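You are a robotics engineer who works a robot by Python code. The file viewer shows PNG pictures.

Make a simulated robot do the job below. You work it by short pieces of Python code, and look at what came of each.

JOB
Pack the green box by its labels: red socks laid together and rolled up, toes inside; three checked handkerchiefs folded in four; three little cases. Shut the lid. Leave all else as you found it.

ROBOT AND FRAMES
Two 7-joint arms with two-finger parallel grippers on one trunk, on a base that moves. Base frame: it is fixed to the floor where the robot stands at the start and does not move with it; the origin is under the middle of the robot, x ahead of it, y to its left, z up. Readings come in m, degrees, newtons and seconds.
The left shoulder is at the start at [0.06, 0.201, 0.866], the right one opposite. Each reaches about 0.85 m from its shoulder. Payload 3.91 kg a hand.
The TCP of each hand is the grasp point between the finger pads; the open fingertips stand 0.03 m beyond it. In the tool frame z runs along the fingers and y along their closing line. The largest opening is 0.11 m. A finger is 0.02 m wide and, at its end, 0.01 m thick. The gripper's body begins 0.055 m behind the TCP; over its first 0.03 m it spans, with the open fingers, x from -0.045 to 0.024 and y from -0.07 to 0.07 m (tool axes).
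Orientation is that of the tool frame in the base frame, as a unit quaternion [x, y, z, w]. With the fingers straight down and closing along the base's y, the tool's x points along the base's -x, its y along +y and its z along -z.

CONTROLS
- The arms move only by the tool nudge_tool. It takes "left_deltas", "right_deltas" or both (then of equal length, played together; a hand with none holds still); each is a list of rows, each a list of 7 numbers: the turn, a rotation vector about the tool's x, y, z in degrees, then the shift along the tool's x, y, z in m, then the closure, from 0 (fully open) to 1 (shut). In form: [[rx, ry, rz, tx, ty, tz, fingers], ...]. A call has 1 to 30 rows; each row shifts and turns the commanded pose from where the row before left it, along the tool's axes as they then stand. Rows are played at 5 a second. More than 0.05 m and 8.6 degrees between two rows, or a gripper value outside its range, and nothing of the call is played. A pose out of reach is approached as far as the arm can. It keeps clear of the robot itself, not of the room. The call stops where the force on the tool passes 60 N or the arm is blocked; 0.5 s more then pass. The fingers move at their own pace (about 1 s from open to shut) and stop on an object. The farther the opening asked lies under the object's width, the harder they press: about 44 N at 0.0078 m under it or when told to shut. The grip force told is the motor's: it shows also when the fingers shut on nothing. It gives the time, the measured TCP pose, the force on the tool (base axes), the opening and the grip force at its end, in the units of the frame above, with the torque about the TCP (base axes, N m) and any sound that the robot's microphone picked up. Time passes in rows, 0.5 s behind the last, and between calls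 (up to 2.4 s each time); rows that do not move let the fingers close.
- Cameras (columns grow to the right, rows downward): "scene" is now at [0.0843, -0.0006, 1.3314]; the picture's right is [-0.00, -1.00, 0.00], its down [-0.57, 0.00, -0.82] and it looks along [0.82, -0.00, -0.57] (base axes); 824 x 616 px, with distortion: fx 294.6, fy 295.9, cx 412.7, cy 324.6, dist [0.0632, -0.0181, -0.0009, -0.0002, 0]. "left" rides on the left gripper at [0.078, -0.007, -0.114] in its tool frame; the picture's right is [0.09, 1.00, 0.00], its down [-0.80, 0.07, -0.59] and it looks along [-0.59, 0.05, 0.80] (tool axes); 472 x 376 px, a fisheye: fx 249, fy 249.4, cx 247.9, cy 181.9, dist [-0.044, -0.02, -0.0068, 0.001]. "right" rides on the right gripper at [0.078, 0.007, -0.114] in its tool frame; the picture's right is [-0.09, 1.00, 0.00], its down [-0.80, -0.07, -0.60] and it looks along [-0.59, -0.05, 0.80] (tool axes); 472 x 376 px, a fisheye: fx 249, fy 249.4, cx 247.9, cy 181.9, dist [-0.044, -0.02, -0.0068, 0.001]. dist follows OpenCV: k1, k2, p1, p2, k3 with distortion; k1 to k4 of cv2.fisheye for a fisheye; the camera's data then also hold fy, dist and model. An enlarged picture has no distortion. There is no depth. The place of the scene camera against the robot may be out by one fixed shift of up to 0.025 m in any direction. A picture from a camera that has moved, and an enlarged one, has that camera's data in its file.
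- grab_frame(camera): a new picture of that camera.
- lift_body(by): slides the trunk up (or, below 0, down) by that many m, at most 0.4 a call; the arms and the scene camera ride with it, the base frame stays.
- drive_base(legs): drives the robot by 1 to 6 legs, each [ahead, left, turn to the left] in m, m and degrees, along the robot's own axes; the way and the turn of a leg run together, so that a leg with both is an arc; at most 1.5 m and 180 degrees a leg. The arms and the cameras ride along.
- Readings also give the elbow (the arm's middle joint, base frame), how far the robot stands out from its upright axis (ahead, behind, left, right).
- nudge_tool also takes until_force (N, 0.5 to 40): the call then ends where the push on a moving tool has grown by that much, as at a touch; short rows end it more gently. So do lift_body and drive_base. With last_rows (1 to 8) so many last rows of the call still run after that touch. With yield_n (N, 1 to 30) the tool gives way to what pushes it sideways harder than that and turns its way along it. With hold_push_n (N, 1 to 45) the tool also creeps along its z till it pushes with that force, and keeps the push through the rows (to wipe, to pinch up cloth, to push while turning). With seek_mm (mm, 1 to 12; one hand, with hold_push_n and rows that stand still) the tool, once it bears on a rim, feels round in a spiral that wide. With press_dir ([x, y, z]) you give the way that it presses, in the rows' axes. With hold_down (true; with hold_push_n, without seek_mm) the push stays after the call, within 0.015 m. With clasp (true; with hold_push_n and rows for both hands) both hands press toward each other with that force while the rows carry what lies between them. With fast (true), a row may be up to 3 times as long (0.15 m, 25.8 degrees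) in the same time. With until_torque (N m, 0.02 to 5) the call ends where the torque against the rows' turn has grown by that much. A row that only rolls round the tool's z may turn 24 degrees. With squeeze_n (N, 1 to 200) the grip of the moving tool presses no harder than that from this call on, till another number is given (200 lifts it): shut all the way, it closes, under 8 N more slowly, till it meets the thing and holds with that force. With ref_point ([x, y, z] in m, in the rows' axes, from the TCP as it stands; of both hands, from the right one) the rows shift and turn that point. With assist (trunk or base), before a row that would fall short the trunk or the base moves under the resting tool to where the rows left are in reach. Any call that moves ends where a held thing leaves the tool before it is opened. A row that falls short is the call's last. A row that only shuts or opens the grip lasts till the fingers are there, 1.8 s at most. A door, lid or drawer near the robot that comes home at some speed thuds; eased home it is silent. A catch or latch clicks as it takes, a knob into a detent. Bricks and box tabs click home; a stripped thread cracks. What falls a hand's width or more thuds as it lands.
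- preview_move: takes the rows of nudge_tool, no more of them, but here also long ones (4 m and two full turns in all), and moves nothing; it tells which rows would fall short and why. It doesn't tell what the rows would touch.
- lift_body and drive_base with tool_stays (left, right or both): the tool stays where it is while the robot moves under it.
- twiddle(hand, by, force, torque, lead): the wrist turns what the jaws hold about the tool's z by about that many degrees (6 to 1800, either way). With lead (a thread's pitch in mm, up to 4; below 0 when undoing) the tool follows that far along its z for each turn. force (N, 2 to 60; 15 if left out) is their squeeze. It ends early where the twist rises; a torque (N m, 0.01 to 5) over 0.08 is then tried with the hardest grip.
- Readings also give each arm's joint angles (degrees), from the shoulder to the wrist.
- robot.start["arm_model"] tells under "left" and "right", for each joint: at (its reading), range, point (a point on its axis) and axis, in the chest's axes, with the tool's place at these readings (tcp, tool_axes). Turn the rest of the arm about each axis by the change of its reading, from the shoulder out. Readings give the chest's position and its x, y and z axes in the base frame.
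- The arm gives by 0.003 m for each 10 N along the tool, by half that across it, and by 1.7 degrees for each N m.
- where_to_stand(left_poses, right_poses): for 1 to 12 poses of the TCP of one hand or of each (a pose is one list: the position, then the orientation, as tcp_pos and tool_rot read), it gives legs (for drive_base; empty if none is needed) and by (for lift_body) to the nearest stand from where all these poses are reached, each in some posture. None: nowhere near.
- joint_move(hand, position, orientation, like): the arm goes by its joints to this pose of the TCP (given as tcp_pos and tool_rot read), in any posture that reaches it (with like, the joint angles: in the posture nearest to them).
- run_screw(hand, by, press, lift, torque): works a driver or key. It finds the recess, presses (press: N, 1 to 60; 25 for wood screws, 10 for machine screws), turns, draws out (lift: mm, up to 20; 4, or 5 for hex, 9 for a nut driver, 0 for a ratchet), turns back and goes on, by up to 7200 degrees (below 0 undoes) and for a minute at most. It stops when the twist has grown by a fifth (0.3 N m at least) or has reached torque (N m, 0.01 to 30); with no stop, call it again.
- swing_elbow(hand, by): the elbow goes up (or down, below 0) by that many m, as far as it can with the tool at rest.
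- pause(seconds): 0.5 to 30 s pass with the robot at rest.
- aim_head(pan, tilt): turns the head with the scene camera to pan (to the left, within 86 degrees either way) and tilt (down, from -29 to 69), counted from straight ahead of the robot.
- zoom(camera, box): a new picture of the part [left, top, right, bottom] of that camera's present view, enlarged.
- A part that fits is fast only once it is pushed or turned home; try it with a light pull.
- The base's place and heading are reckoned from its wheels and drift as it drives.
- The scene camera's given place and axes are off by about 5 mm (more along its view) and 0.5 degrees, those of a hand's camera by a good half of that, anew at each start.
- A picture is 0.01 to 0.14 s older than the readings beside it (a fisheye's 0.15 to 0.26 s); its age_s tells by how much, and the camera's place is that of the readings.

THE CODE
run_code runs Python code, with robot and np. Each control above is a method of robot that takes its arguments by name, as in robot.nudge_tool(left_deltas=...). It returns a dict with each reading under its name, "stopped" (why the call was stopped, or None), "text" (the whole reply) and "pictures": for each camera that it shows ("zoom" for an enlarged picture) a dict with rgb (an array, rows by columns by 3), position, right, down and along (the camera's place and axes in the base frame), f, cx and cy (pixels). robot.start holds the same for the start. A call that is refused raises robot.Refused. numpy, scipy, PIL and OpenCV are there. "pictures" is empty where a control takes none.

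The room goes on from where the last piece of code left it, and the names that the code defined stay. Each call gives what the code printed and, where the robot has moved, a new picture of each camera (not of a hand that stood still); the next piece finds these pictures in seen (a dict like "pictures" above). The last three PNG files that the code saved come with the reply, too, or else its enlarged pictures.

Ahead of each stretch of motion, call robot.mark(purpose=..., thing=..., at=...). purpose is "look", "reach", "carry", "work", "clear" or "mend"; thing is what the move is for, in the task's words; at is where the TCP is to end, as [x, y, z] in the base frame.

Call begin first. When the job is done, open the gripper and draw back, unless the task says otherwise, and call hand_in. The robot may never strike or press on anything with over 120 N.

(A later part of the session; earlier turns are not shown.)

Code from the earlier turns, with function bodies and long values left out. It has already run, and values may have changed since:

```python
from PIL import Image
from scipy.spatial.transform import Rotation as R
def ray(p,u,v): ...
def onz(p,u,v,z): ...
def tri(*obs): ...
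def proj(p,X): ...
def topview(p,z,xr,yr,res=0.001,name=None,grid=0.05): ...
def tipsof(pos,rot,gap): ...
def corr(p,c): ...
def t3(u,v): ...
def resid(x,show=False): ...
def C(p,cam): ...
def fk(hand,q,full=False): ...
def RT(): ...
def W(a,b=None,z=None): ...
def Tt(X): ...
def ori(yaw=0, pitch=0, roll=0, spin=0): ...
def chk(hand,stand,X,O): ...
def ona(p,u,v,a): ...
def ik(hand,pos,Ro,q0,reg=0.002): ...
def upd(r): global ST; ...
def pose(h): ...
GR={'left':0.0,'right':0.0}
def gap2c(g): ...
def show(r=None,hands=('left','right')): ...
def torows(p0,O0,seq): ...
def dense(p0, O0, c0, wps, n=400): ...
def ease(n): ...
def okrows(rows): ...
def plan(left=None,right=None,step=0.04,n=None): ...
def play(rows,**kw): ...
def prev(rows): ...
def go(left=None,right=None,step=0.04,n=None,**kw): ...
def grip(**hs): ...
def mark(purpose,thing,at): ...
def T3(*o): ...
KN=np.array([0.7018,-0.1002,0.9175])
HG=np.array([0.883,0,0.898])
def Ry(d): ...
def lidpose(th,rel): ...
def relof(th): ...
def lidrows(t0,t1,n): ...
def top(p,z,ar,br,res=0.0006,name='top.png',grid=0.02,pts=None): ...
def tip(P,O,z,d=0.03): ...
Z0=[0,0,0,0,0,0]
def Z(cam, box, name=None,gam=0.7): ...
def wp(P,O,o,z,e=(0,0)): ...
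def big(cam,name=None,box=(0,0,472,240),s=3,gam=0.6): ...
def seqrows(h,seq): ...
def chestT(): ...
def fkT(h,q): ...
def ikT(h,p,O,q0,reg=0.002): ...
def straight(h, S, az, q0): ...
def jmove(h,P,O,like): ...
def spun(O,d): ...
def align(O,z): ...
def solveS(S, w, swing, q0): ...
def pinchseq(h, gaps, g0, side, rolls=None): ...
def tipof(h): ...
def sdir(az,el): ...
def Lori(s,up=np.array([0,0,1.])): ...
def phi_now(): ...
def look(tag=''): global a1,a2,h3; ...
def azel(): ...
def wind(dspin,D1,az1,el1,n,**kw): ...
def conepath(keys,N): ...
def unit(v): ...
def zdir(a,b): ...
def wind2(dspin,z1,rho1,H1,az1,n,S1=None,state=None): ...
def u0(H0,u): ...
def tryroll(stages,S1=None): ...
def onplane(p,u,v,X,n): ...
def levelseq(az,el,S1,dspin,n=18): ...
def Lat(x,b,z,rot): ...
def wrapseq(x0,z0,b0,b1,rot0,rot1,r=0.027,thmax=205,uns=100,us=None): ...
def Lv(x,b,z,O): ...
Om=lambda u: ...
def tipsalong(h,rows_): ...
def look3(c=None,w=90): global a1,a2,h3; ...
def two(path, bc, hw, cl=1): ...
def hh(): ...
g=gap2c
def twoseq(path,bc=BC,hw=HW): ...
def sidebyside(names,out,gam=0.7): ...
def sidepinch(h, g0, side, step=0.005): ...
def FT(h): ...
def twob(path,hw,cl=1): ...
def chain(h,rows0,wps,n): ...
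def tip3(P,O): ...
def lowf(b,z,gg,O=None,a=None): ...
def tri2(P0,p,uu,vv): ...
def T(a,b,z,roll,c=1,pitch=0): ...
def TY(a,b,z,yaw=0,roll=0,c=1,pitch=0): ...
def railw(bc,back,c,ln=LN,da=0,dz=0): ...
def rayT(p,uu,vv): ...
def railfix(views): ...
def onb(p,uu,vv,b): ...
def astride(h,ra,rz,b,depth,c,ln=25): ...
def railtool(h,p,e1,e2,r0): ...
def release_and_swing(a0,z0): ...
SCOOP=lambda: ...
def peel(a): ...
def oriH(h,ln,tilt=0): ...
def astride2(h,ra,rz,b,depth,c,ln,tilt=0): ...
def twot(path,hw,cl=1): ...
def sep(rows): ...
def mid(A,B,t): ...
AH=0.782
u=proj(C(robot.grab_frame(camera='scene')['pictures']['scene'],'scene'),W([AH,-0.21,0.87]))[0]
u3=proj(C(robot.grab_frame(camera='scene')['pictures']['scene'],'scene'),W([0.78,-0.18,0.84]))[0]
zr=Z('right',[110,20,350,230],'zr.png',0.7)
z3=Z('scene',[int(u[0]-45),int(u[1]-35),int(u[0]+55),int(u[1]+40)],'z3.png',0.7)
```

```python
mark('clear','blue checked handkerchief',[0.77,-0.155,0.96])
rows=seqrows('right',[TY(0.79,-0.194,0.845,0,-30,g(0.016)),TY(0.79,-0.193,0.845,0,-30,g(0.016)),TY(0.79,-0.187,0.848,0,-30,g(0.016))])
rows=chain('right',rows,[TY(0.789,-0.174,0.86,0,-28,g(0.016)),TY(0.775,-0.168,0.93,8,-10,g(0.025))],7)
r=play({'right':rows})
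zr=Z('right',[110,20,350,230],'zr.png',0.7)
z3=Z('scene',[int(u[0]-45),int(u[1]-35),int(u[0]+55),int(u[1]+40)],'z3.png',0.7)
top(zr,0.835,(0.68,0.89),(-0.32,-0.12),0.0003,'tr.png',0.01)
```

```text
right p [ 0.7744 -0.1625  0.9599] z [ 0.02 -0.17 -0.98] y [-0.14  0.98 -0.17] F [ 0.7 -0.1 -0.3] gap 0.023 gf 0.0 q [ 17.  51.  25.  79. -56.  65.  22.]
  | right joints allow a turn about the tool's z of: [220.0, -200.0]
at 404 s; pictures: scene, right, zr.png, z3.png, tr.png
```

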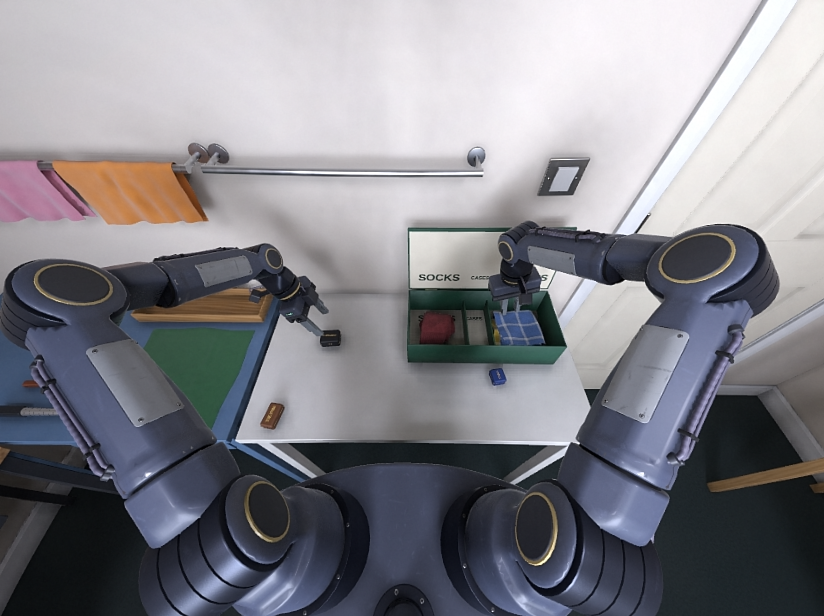

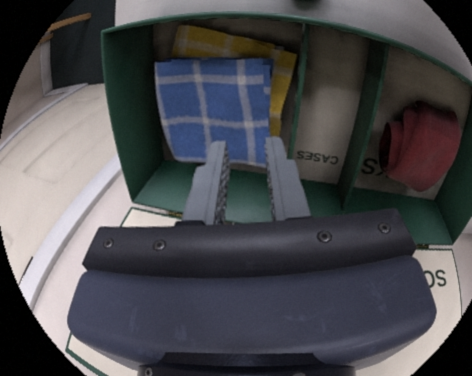

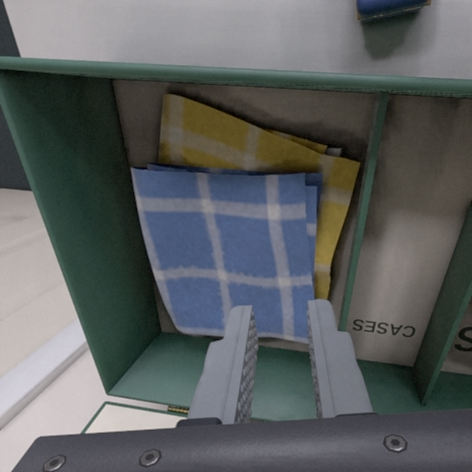

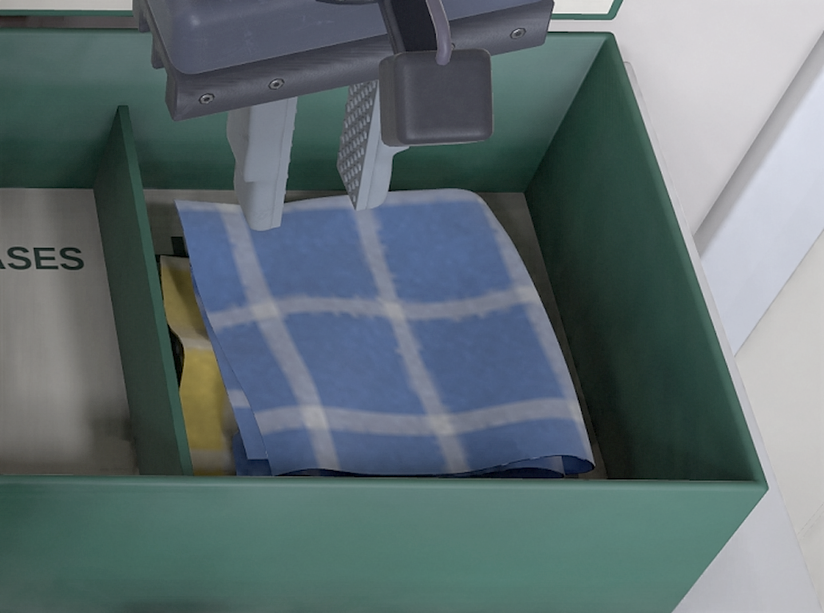

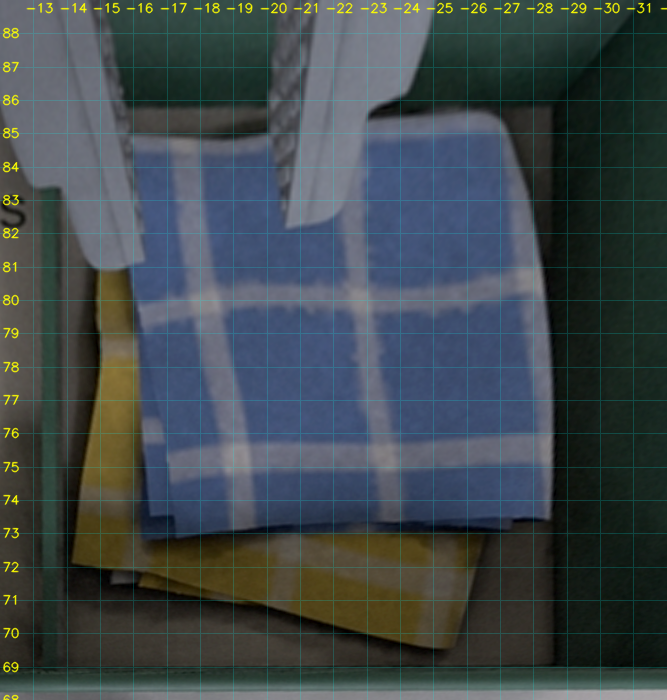

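```python
sc=C(robot.grab_frame(camera='scene')['pictures']['scene'],'scene')
def zat(P,w,name,gam=0.7):
    u=proj(sc,W(P))[0]; return Z('scene',[int(u[0]-w),int(u[1]-w*.75),int(u[0]+w),int(u[1]+w*.75)],name,gam)
zS=zat([0.635,-0.14,0.815],22,'c1.png'); zC=zat([0.755,0.345,0.815],22,'c2.png'); zT=zat([0.525,0.452,0.815],24,'c3.png')
zl=Z('left',[205,25,315,135],'c4.png',0.6)
ims=[Image.open(n) for n in ('c1.png','c2.png','c3.png','c4.png')]
c=Image.new('RGB',(1648,1226)); c.paste(ims[0],(0,0)); c.paste(ims[1],(824,0)); c.paste(ims[2],(0,613)); c.paste(ims[3],(824,613)); c.save('cc.png')
import os
for n in ('c1.png','c2.png','c3.png','c4.png'): os.remove(n)
```

```text
at 404 s; pictures: cc.png
```

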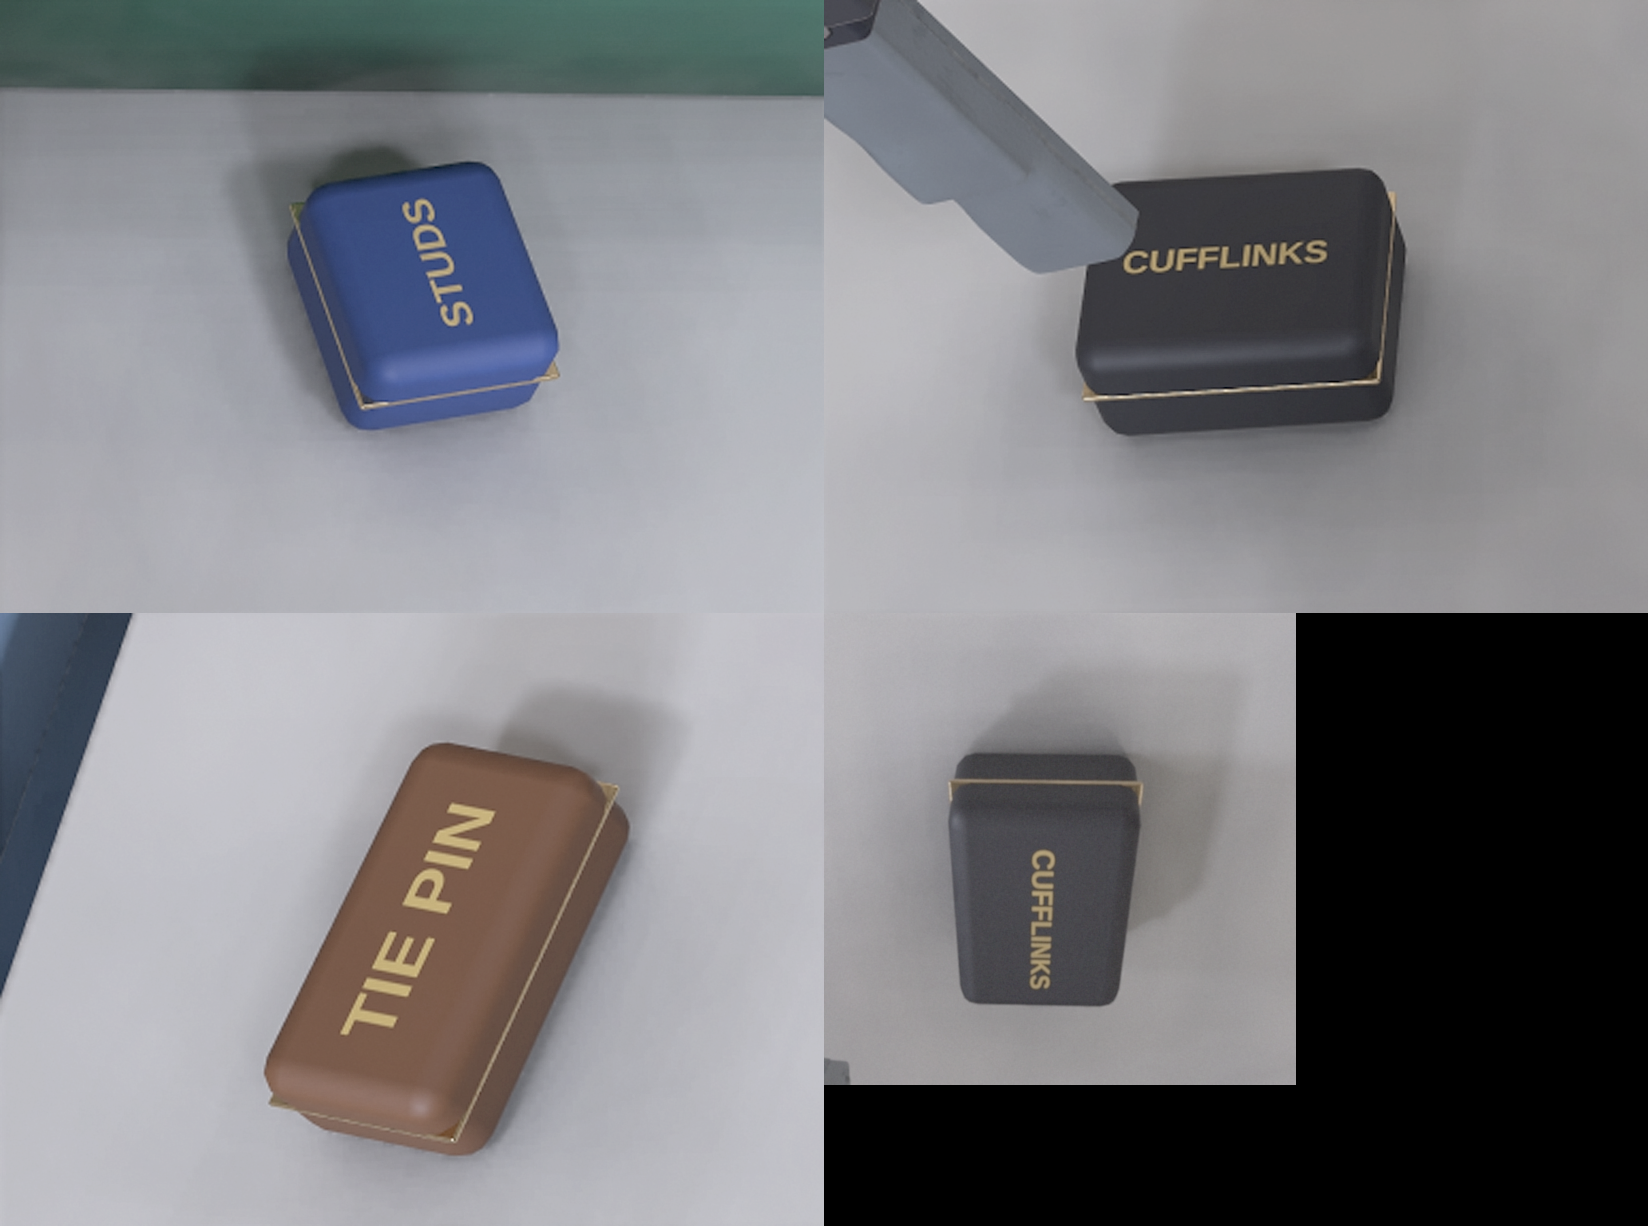

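```python
print('cuff corner near-left',T3((zC,1084-824,399),(zl,949-824,783-613)))
def rect(p,pts,z):
    A,B,Cc=[Tt(onz(p,*q,z)) for q in pts]   # B is the shared corner
    e1=A-B; e2=Cc-B; ctr=(A+Cc)/2
    print('ctr',np.round(ctr,4),'e1',round(np.linalg.norm(e1),4),round(np.degrees(np.arctan2(e1[1],e1[0])),1),'e2',round(np.linalg.norm(e2),4),round(np.degrees(np.arctan2(e2[1],e2[0])),1)); return ctr
for z in (0.815,0.818):
    print(z)
    cS=rect(zS,[(289,205),(362,408),(560,378)],z)
    cC=rect(zC,[(1394-824,193),(1380-824,380),(1084-824,399)],z)
    cT=rect(zT,[(620,786-613),(455,1141-613),(269,1103-613)],z)
    print('hand',np.round(Tt(onz(zl,949-824,783-613,z)),4),np.round(Tt(onz(zl,1143-824,784-613,z)),4))
a1=big('right','h1.png',box=None,s=2)
top(a1,0.857,(0.67,0.90),(-0.17,-0.03),0.0003,'tr.png',0.01)
zb=zat([0.78,-0.10,0.85],45,'zb.png'); top(zb,0.857,(0.67,0.90),(-0.17,-0.03),0.0003,'ts.png',0.01); sidebyside(['tr.png','ts.png'],'tt.png',0.8)
```

```text
cuff corner near-left (array([0.7342, 0.3701, 0.8166]), [0.0001, 0.0001])
0.815
ctr [ 0.6382 -0.1412  0.815 ] e1 0.04 10.7 e2 0.0361 -80.2
ctr [0.7596 0.3447 0.815 ] e1 0.0438 5.5 e2 0.0562 95.1
ctr [0.524  0.4474 0.815 ] e1 0.06 -10.3 e2 0.0323 80.0
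hand [0.734  0.3693 0.815 ] [0.7784 0.3733 0.815 ]
0.818
ctr [ 0.6367 -0.1403  0.818 ] e1 0.0399 10.7 e2 0.036 -80.2
ctr [0.7576 0.3437 0.818 ] e1 0.0436 5.5 e2 0.056 95.1
ctr [0.523 0.446 0.818] e1 0.0598 -10.3 e2 0.0321 80.0
hand [0.7342 0.3709 0.818 ] [0.7779 0.3748 0.818 ]
at 404 s; pictures: zb.png, ts.png, tt.png
```

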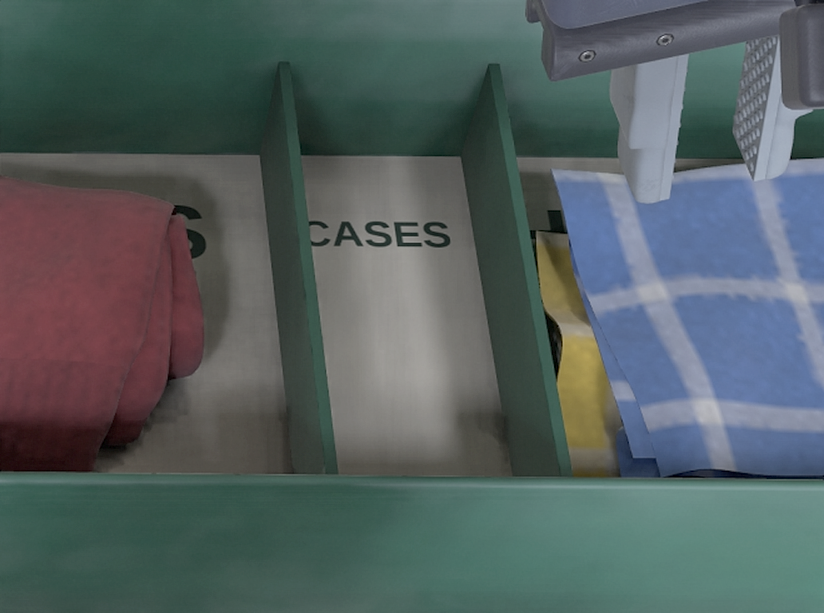

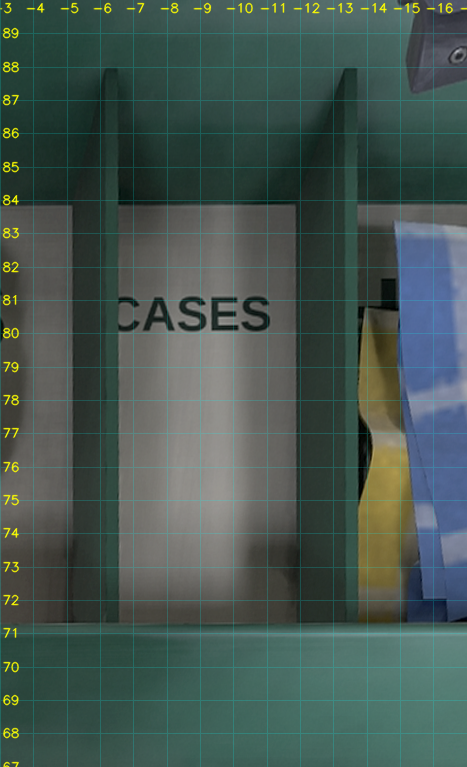

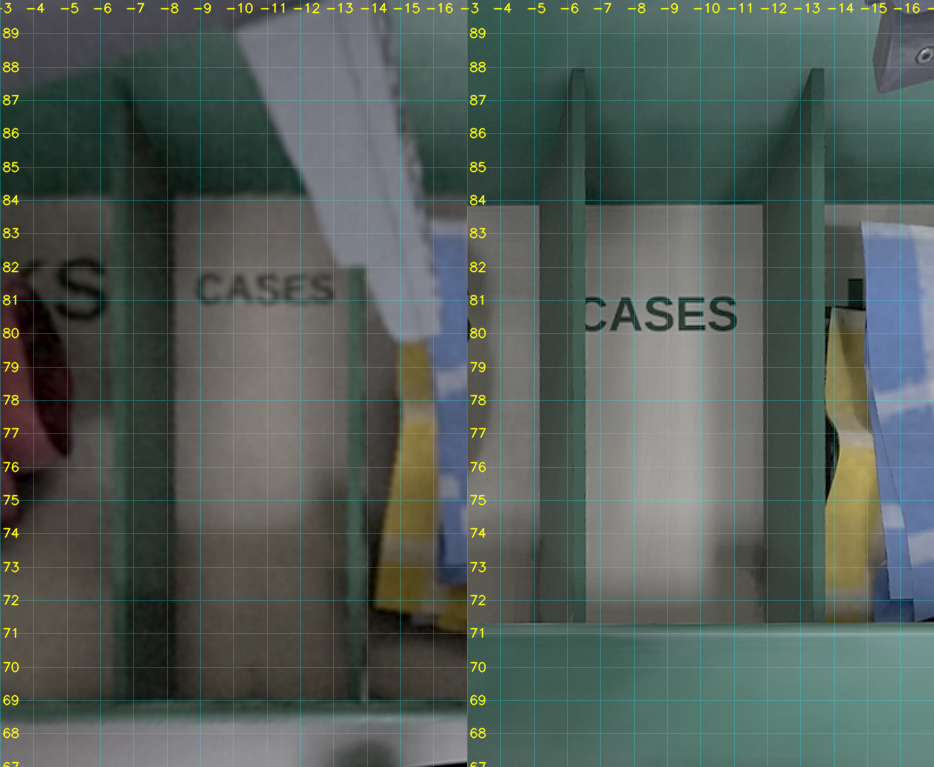

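```python
def yawd(y,O): return R.from_euler('z',y,degrees=True).as_matrix()@O
OSt=ori(10.7,10,0); OCf=yawd(5.3,oriH('left',0,10))
pS=np.array([0.637,-0.1407,0.8105]); pC=np.array([0.7572,0.3448,0.812])
mark('reach','studs case and cufflinks case',list(tip3(pS,OSt)))
w=dict(right=[(tip3([0.70,-0.152,0.935],ori(10,5,-3)),ori(10,5,-3),g(0.045)),(tip3([0.632,-0.143,0.895],OSt),OSt,g(0.056)),(tip3(pS-OSt[:,2]*0.04,OSt),OSt,g(0.056)),(tip3(pS,OSt),OSt,g(0.056))],
       left=[(tip3(pC-OCf[:,2]*0.045,OCf),OCf,g(0.064)),(tip3(pC,OCf),OCf,g(0.064))])
r=go(**w,step=0.025)
zl=Z('left',[160,50,340,230],'zl.png',0.6); zr=Z('right',[160,50,340,230],'zr.png',0.6); sidebyside(['zl.png','zr.png'],'zz.png',1)
```

```text
left p [0.7569 0.3492 0.8419] z [ 0.02 -0.18 -0.98] y [1.   0.09 0.  ] F [-0.1  0.3  0.1] gap 0.0651 gf 0.1 q [ 24.  61.  20.  79. -39.  45. -71.]
right p [ 0.6316 -0.1426  0.8398] z [ 0.17  0.03 -0.99] y [-0.19  0.98 -0.01] F [ 0.4 -0.2 -0.1] gap 0.0562 gf 0.0 q [ 24.  48.  13. 116. -89.  24.  57.]
  | left joints allow a turn about the tool's z of: [110.0, -300.0] | right joints allow a turn about the tool's z of: [270.0, -230.0]
at 407 s; pictures: scene, right, left, zl.png, zr.png, zz.png
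```

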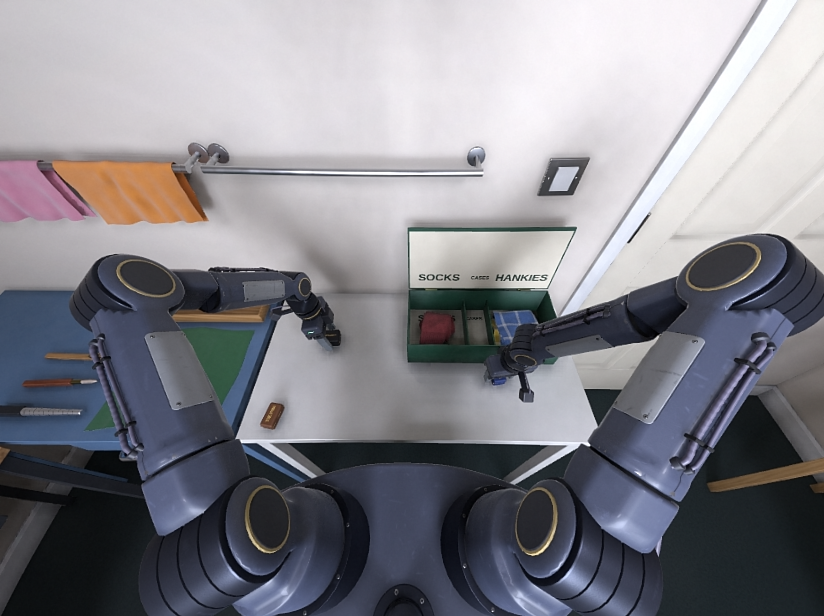

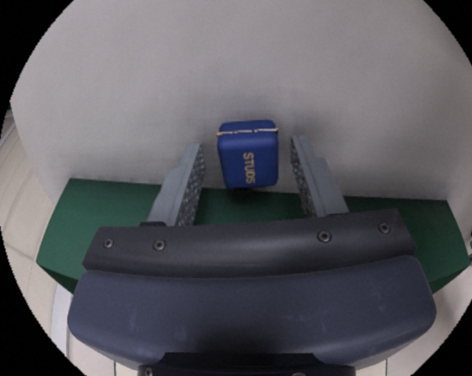

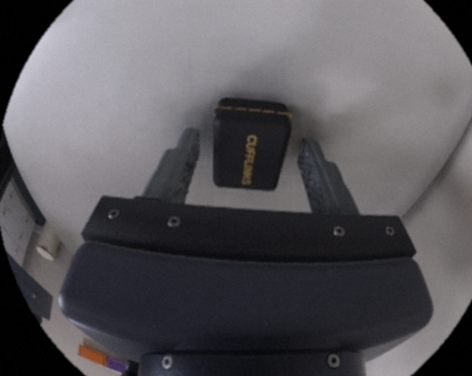

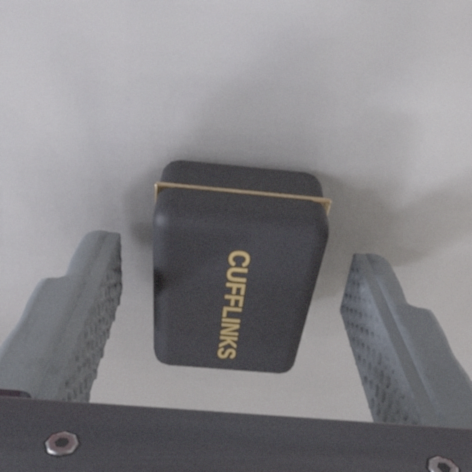

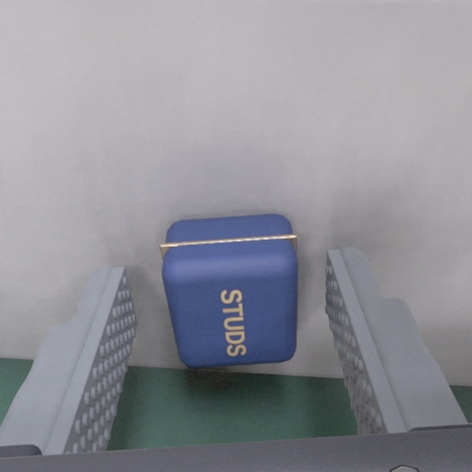

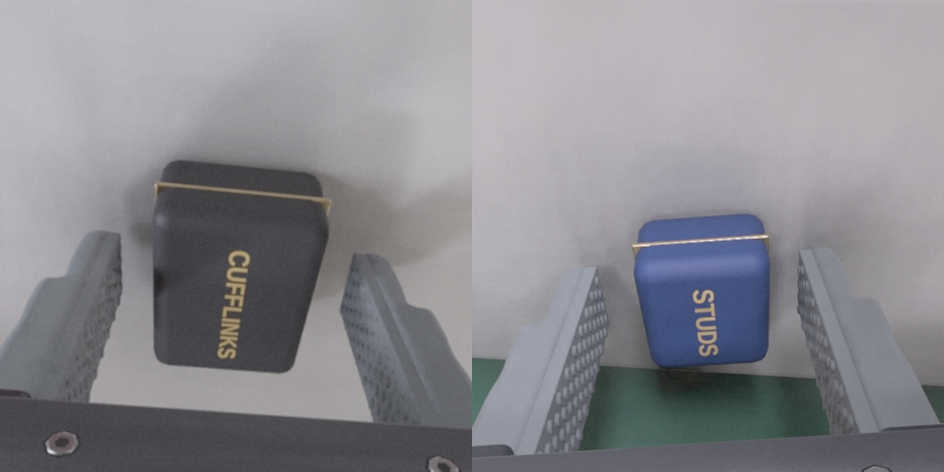

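```python
r=play({'left':[Z0+[g(0.03)]],'right':[Z0+[g(0.022)]]},squeeze_n=20)
zl=Z('left',[160,50,340,230],'zl.png',0.6); zr=Z('right',[160,50,340,230],'zr.png',0.6); sidebyside(['zl.png','zr.png'],'zz.png',1)
```

```text
left p [0.757  0.3491 0.8421] z [ 0.02 -0.18 -0.98] y [ 1.    0.09 -0.  ] F [0.  0.9 2. ] gap 0.0433 gf 17.6 q [ 24.  61.  20.  79. -39.  45. -71.]
right p [ 0.6313 -0.1422  0.8396] z [ 0.17  0.03 -0.99] y [-0.19  0.98 -0.  ] F [ 0.4  0.  -0.2] gap 0.0351 gf 21.6 q [ 24.  48.  13. 116. -89.  24.  57.]
  | left joints allow a turn about the tool's z of: [110.0, -300.0] | right joints allow a turn about the tool's z of: [270.0, -230.0]
at 409 s; pictures: scene, right, left, zl.png, zr.png, zz.png
```

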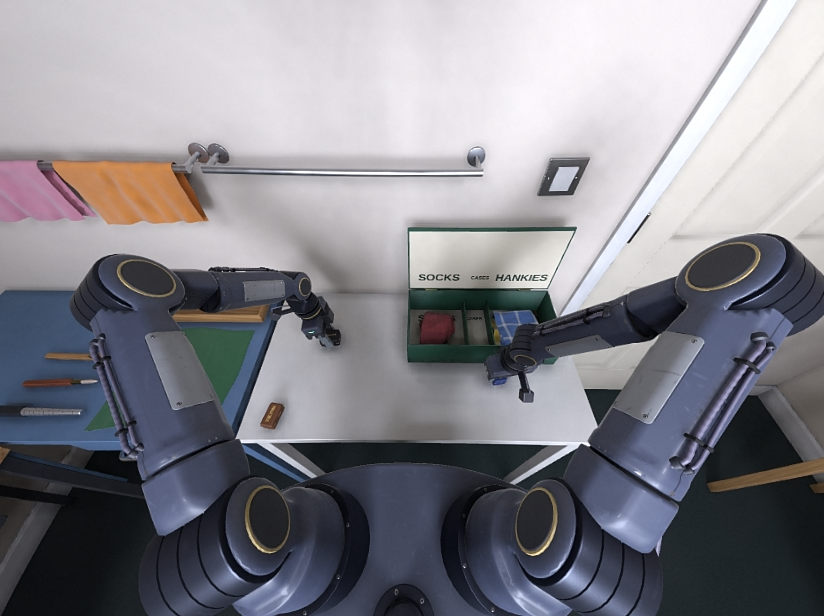

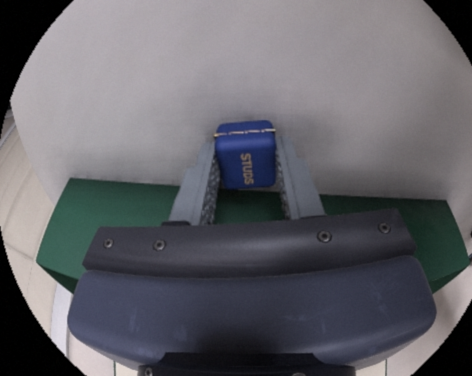

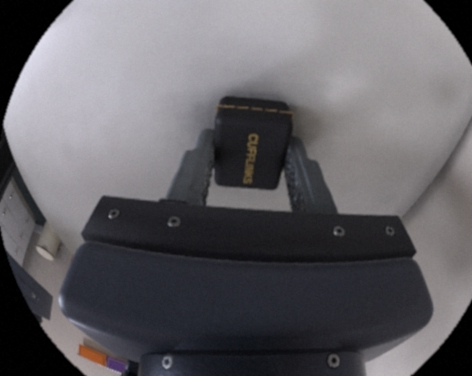

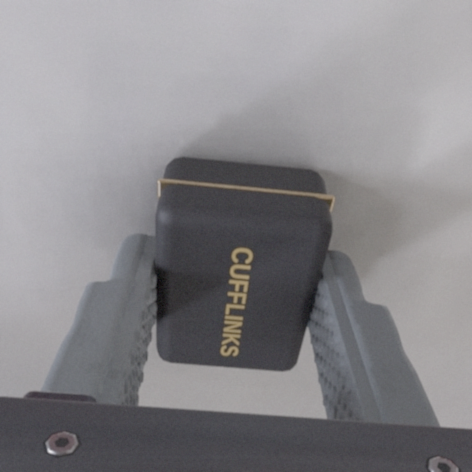

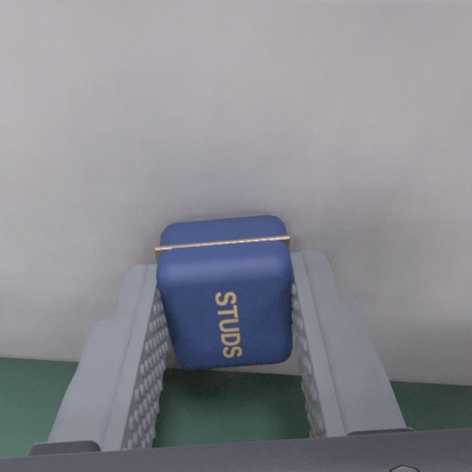

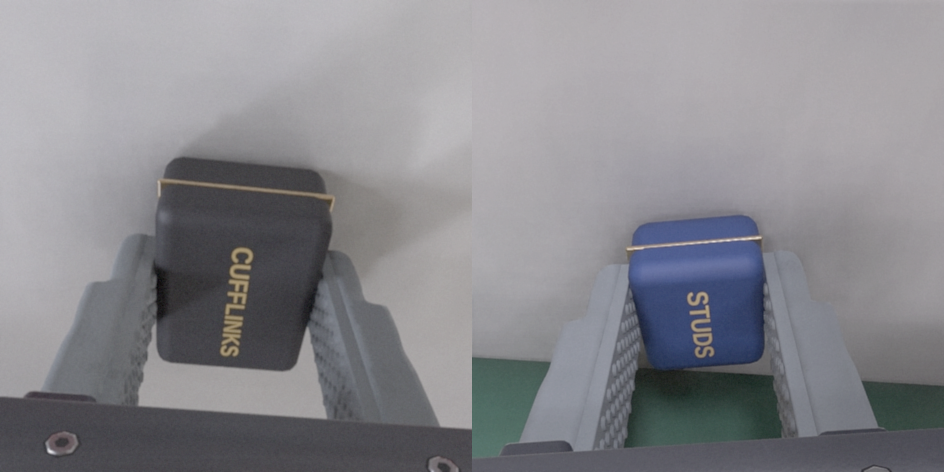

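```python
e1=Tt(onz(zl,159,180,0.8166)); e2=Tt(onz(zl,334,197,0.8166)); d=unit(e2-e1); nrm=np.array([d[1],-d[0],0])
cc=(e1+e2)/2+nrm*0.028; print(e1,e2,cc,tipof('left'),np.degrees(np.arctan2(d[1],d[0])))
offC=(cc-tipof('left'))@np.array([-d[1],d[0],0]); hC=tipof('left')[2]-0.80; hS=tipof('right')[2]-0.80; print('offC',offC,hC,hS)
BCS=-0.1003
OP=ori(90,10,0)
mark('carry','studs case',list(tip3([0.805,BCS,0.806+hS],OP)))
w=dict(right=[(tip3([0.630,-0.142,0.865],OSt),OSt,GR['right']),(tip3([0.655,-0.136,0.925],ori(28,10,0)),ori(28,10,0),GR['right']),(tip3([0.75,-0.11,0.935],ori(80,10,0)),ori(80,10,0),GR['right']),(tip3([0.799,BCS,0.90],OP),OP,GR['right']),(tip3([0.804,BCS,0.86],OP),OP,GR['right']),(tip3([0.804,BCS,0.806+hS+0.005],OP),OP,GR['right'])],
       left=[(tip3([0.757,0.343,0.86],OCf),OCf,GR['left']),(tip3([0.755,0.30,0.92],oriH('left',0,10)),oriH('left',0,10),GR['left']),(tip3([0.752,0.19,0.94],oriH('left',0,10)),oriH('left',0,10),GR['left'])])
r=go(**w,step=0.026)
r=play({'right':[[0,0,0,*map(float,OP.T@np.array([0,0,-0.002])),GR['right']]]*4},until_force=3)
print(tipof('right'))
zr=Z('right',[130,40,370,230],'zr.png',0.6)
```

```text
[0.7347 0.3722 0.8166] [0.7784 0.3757 0.8166] [0.7588 0.346  0.8166] [0.7574 0.3438 0.8126] 4.598513347196985
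offC 0.0020969210585001707 0.012574081218751476 0.010040787328814305
left p [0.7523 0.194  0.9689] z [-0.   -0.17 -0.99] y [ 1.  0. -0.] F [ 0.3  0.6 -0.5] gap 0.0433 gf 17.3 q [  5.  53.  25.  82. -36.  56. -57.]
right p [ 0.8045 -0.1074  0.8514] z [ 0.01  0.17 -0.98] y [-1.    0.01 -0.  ] F [ 0.7 -0.2 -0.2] gap 0.0351 gf 20.9 q [ 29.  72.  42.  67. -60.  61. -65.]
  | left joints allow a turn about the tool's z of: [130.0, -290.0] | right joints allow a turn about the tool's z of: [290.0, -110.0]
right p [ 0.8046 -0.1073  0.8437] z [ 0.01  0.17 -0.98] y [-1.    0.01 -0.  ] F [ 0.4 -0.1  0.4] gap 0.0351 gf 21.7 q [ 29.  73.  42.  67. -60.  60. -66.]
  | right joints allow a turn about the tool's z of: [290.0, -110.0]
[ 0.8048 -0.102   0.8142]
at 416 s; pictures: scene, right, left, zr.png
```

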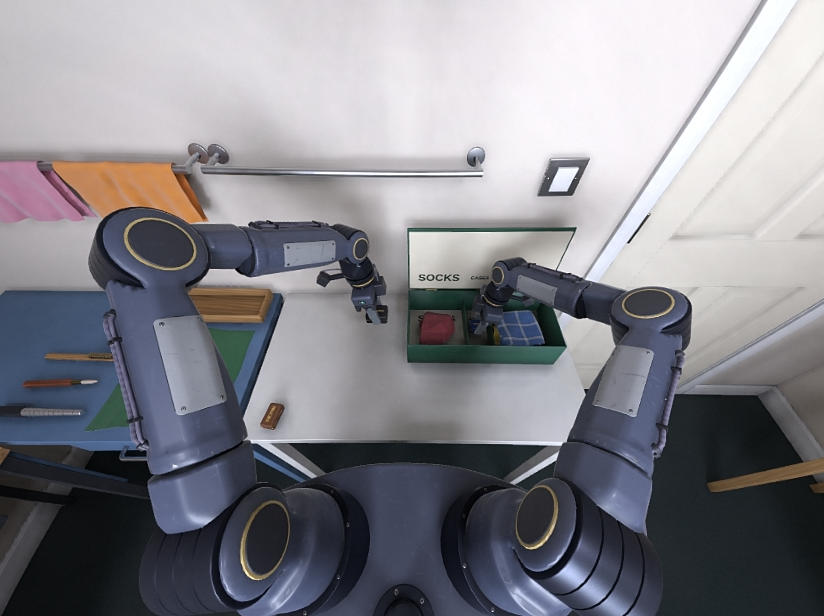

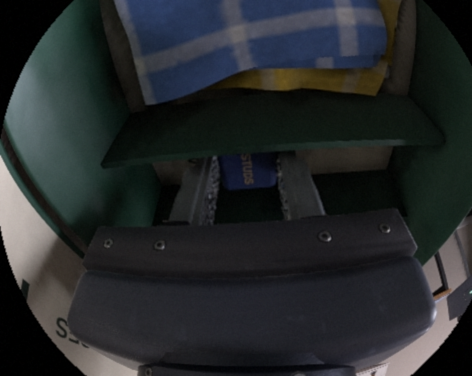

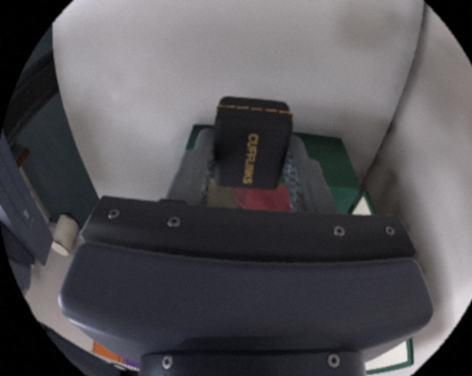

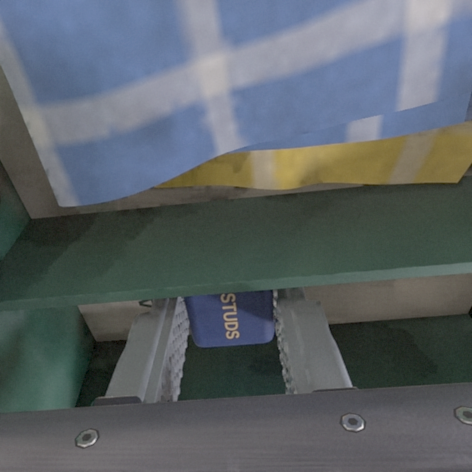

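```python
r=play({'right':[[0,0,0,*map(float,OP.T@np.array([0,0,-0.001])),GR['right']]]*4},until_force=2)
print(tipof('right')); FL=tipof('right')[2]-hS; print('floor',FL)
```

```text
STOPPED: stopped in row 2 (right hand): the force on the tool changed by as much as was asked; the commanded pose now lies on the row's line, as far along as the tool got
right p [ 0.8046 -0.1076  0.8437] z [ 0.01  0.17 -0.98] y [-1.    0.01 -0.  ] F [ 0.6 -0.2  0.2] gap 0.0351 gf 21.6 q [ 29.  73.  42.  67. -60.  60. -66.]
  | right joints allow a turn about the tool's z of: [290.0, -110.0] | stopped in row 2 (right hand): the force on the tool changed by as much as was asked; the commanded pose now lies on the row's line, as far along as the tool got
[ 0.8047 -0.1023  0.8142]
floor 0.8041212147602804
at 417 s; pictures: scene
```

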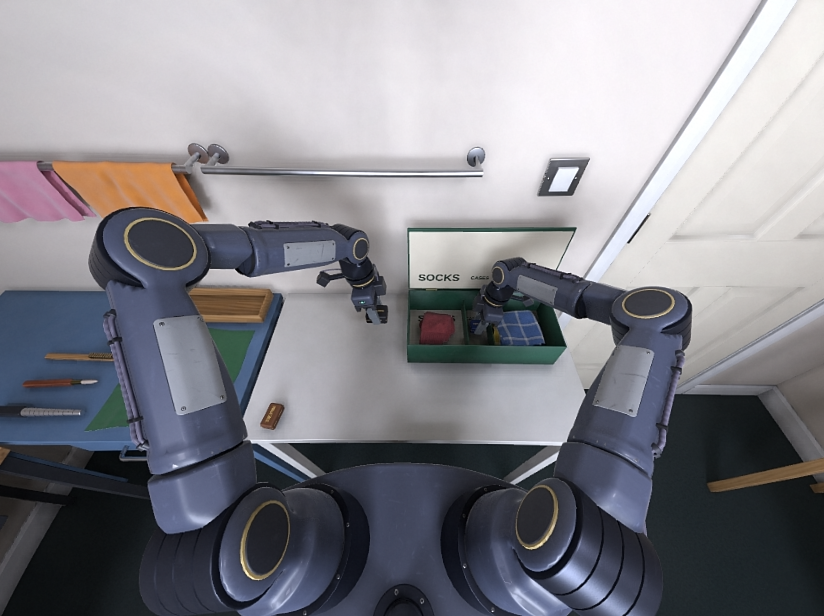

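```python
print(HG,KN)
P,O=lidpose(95.5,relof(95.5))[:2]; print(P,O)
```

```text
[0.883 0.    0.898] [ 0.7018 -0.1002  0.9175]
[ 0.9201 -0.1075  1.0966] [[-0.9848  0.0328  0.1706]
 [ 0.0885  0.9397  0.3304]
 [-0.1495  0.3404 -0.9283]]
at 417 s; pictures: none, as the robot has not moved
```

```python
mark('clear','studs case',[0.78,-0.29,1.13])
OLid=lidpose(95.5,relof(95.5))[1]; OL10=oriH('left',0,10)
t0=tipof('right')
rows0=seqrows('right',[(tip3(t0,OP),OP,g(0.046)),(tip3(t0,OP),OP,g(0.046))])
n=17
rr=chain('right',rows0,[(tip3(t0+[-0.002,-0.008,0.05],OP),OP,g(0.046)),(tip3([0.79,-0.14,0.95],ori(85,10,3)),ori(85,10,3),g(0.042)),([0.775,-0.27,1.05],ori(55,8,12),g(0.036)),([0.78,-0.30,1.13],OLid,g(0.034))],n)
ll=chain('left',[Z0+[GR['left']]]*7,[(tip3([0.751,0.05,0.94],OL10),OL10,None),(tip3([0.75,-0.085,0.925],OL10),OL10,None),(tip3([0.75,-0.1024,0.885],OL10),OL10,None)],n+2-7)
rows={'left':ll,'right':rr}; print(okrows(ll),okrows(rr),sep(rows))
pv=robot.preview_move(left_deltas=ll,right_deltas=rr)['text']; print(pv)
if pv.startswith('every') and okrows(ll) and okrows(rr):
    mark('carry','cufflinks case',list(tip3([0.75,-0.1024,0.885],OL10)))
    r=play(rows); print(tipof('left'))
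    sc=C(robot.grab_frame(camera='scene')['pictures']['scene'],'scene')
    zb=zat([0.77,-0.10,0.86],40,'zb.png'); zl=Z('left',[130,30,370,230],'zl.png',0.6)
```

```text
True True [0.3212 0.3212 0.316  0.3123 0.3179 0.3336 0.3637 0.3885 0.3951 0.3861
 0.3658 0.3457 0.3243 0.3018 0.2823 0.2696 0.2675 0.2807 0.2892]
every row is in reach
left p [ 0.7496 -0.0966  0.9143] z [-0.   -0.17 -0.99] y [ 1.  0. -0.] F [ 0.3  0.5 -0.6] gap 0.0433 gf 17.3 q [-27.  84.  22.  44. -35.  63. -41.]
right p [ 0.7809 -0.3     1.1298] z [ 0.17  0.33 -0.93] y [0.03 0.94 0.34] F [ 0.8 -0.3  0.3] gap 0.0331 gf 0.1 q [ 42.  41.  43.  55. -26.  82.  -6.]
  | left joints allow a turn about the tool's z of: [140.0, -230.0] | right joints allow a turn about the tool's z of: [190.0, -180.0]
[ 0.7496 -0.1017  0.8847]
at 422 s; pictures: scene, right, left, zb.png, zl.png
```

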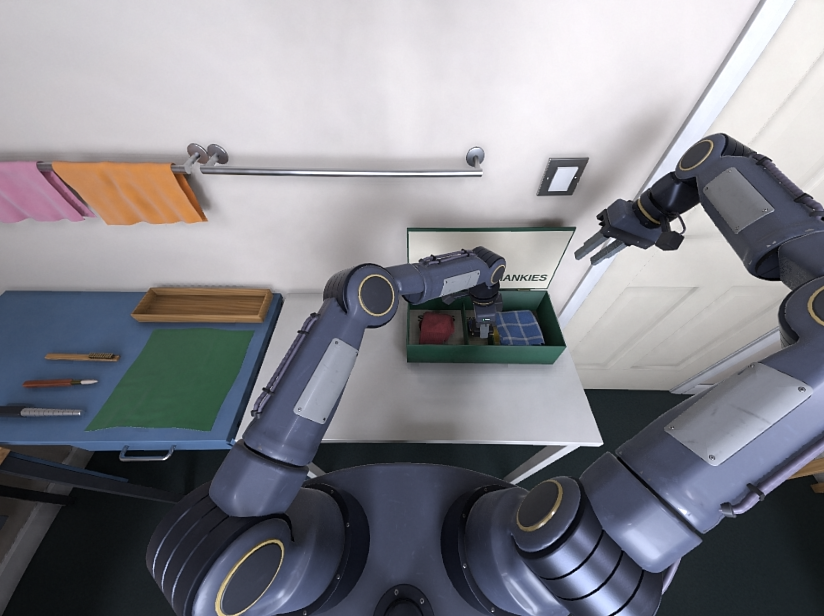

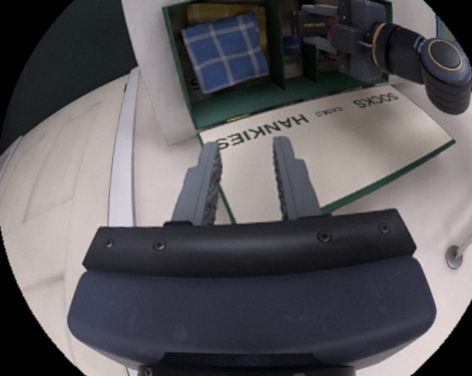

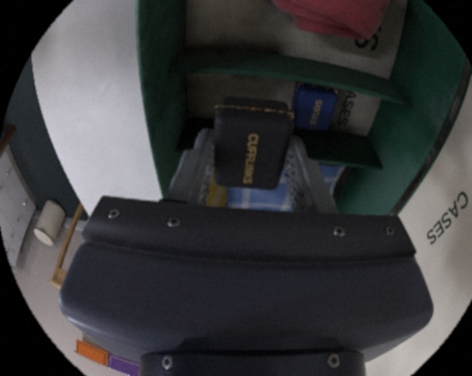

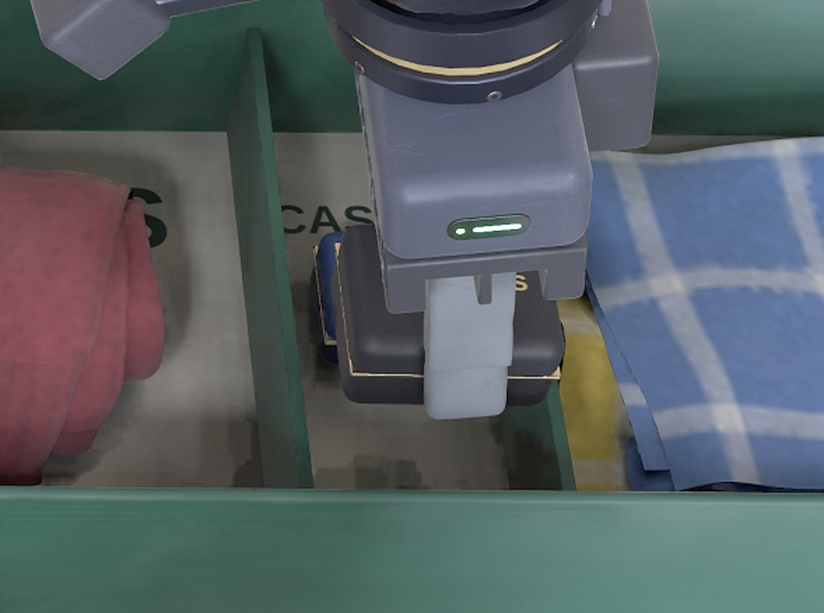

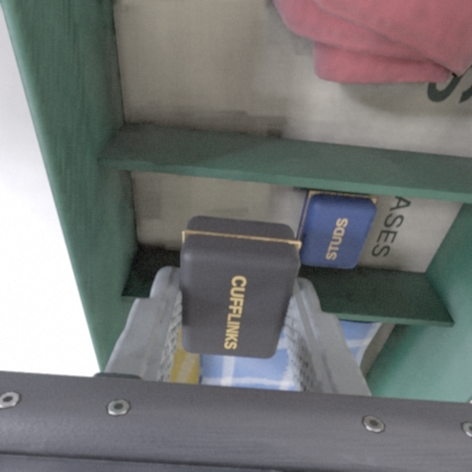

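```python
zr_=tipof('left')[2]-hC+0.0166
print('case rim',np.round(Tt(onz(zb,352,375,zr_)),4),np.round(Tt(onz(zb,561,378,zr_)),4),'hand',np.round(Tt(onz(zl,182,231,zr_)),4),np.round(Tt(onz(zl,301,243,zr_)),4))
print('div L inner',np.round(Tt(onz(zb,312,470,0.857)),4),'div R inner',np.round(Tt(onz(zb,561,480,0.857)),4),np.round(Tt(onz(zb,574,480,0.857)),4))
print('hand div L',np.round(Tt(onz(zl,240,180,0.857)),4),'R',np.round(Tt(onz(zl,400,317,0.857)),4))
print('studs',np.round(Tt(onz(zl,308,191,0.819)),4),np.round(Tt(onz(zl,377,198,0.819)),4))
```

```text
case rim [ 0.7294 -0.0727  0.8888] [ 0.7291 -0.1287  0.8888] hand [ 0.7291 -0.0716  0.8888] [ 0.7739 -0.0722  0.8888]
div L inner [ 0.7192 -0.0658  0.857 ] div R inner [ 0.7168 -0.1338  0.857 ] [ 0.7168 -0.1374  0.857 ]
hand div L [ 0.7499 -0.0638  0.857 ] R [ 0.8477 -0.1306  0.857 ]
studs [ 0.788  -0.0812  0.819 ] [ 0.8256 -0.0814  0.819 ]
at 422 s; pictures: none, as the robot has not moved
```

```python
mark('carry','cufflinks case',list(tip3([0.786,-0.1012,0.8166],OL10)))
r=go(left=[(tip3([0.7495,-0.1012,0.85],OL10),OL10,None),(tip3([0.7495,-0.1012,0.827],OL10),OL10,None),(tip3([0.754,-0.1012,0.8215],OL10),OL10,None),(tip3([0.785,-0.1012,0.8205],OL10),OL10,None)],n=10)
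print(tipof('left'))
if not r['stopped']:
    r=play({'left':[[0,0,0,*map(float,OL10.T@np.array([0,0,-0.0015])),GR['left']]]*5},until_force=2); print(tipof('left'))
zb=zat([0.79,-0.10,0.85],40,'zb.png'); zr=Z('right',[240,0,370,110],'zr.png',0.6)
```

```text
left p [ 0.7856 -0.0958  0.8498] z [ 0.   -0.18 -0.98] y [1. 0. 0.] F [ 0.   0.2 -0.7] gap 0.0433 gf 16.8 q [-27.  98.  22.  23. -34.  66. -50.]
  | left joints allow a turn about the tool's z of: [120.0, -230.0]
[ 0.7857 -0.1011  0.8203]
STOPPED: stopped in row 4 (left hand): the force on the tool changed by as much as was asked; the commanded pose now lies on the row's line, as far along as the tool got
left p [ 0.7858 -0.0965  0.8465] z [ 0.   -0.18 -0.98] y [1. 0. 0.] F [0.2 0.2 0.6] gap 0.0433 gf 17.3 q [-27.  99.  22.  22. -34.  66. -50.]
  | left joints allow a turn about the tool's z of: [120.0, -230.0] | stopped in row 4 (left hand): the force on the tool changed by as much as was asked; the commanded pose now lies on the row's line, as far along as the tool got
[ 0.7859 -0.1018  0.817 ]
at 426 s; pictures: scene, left, zb.png, zr.png
```

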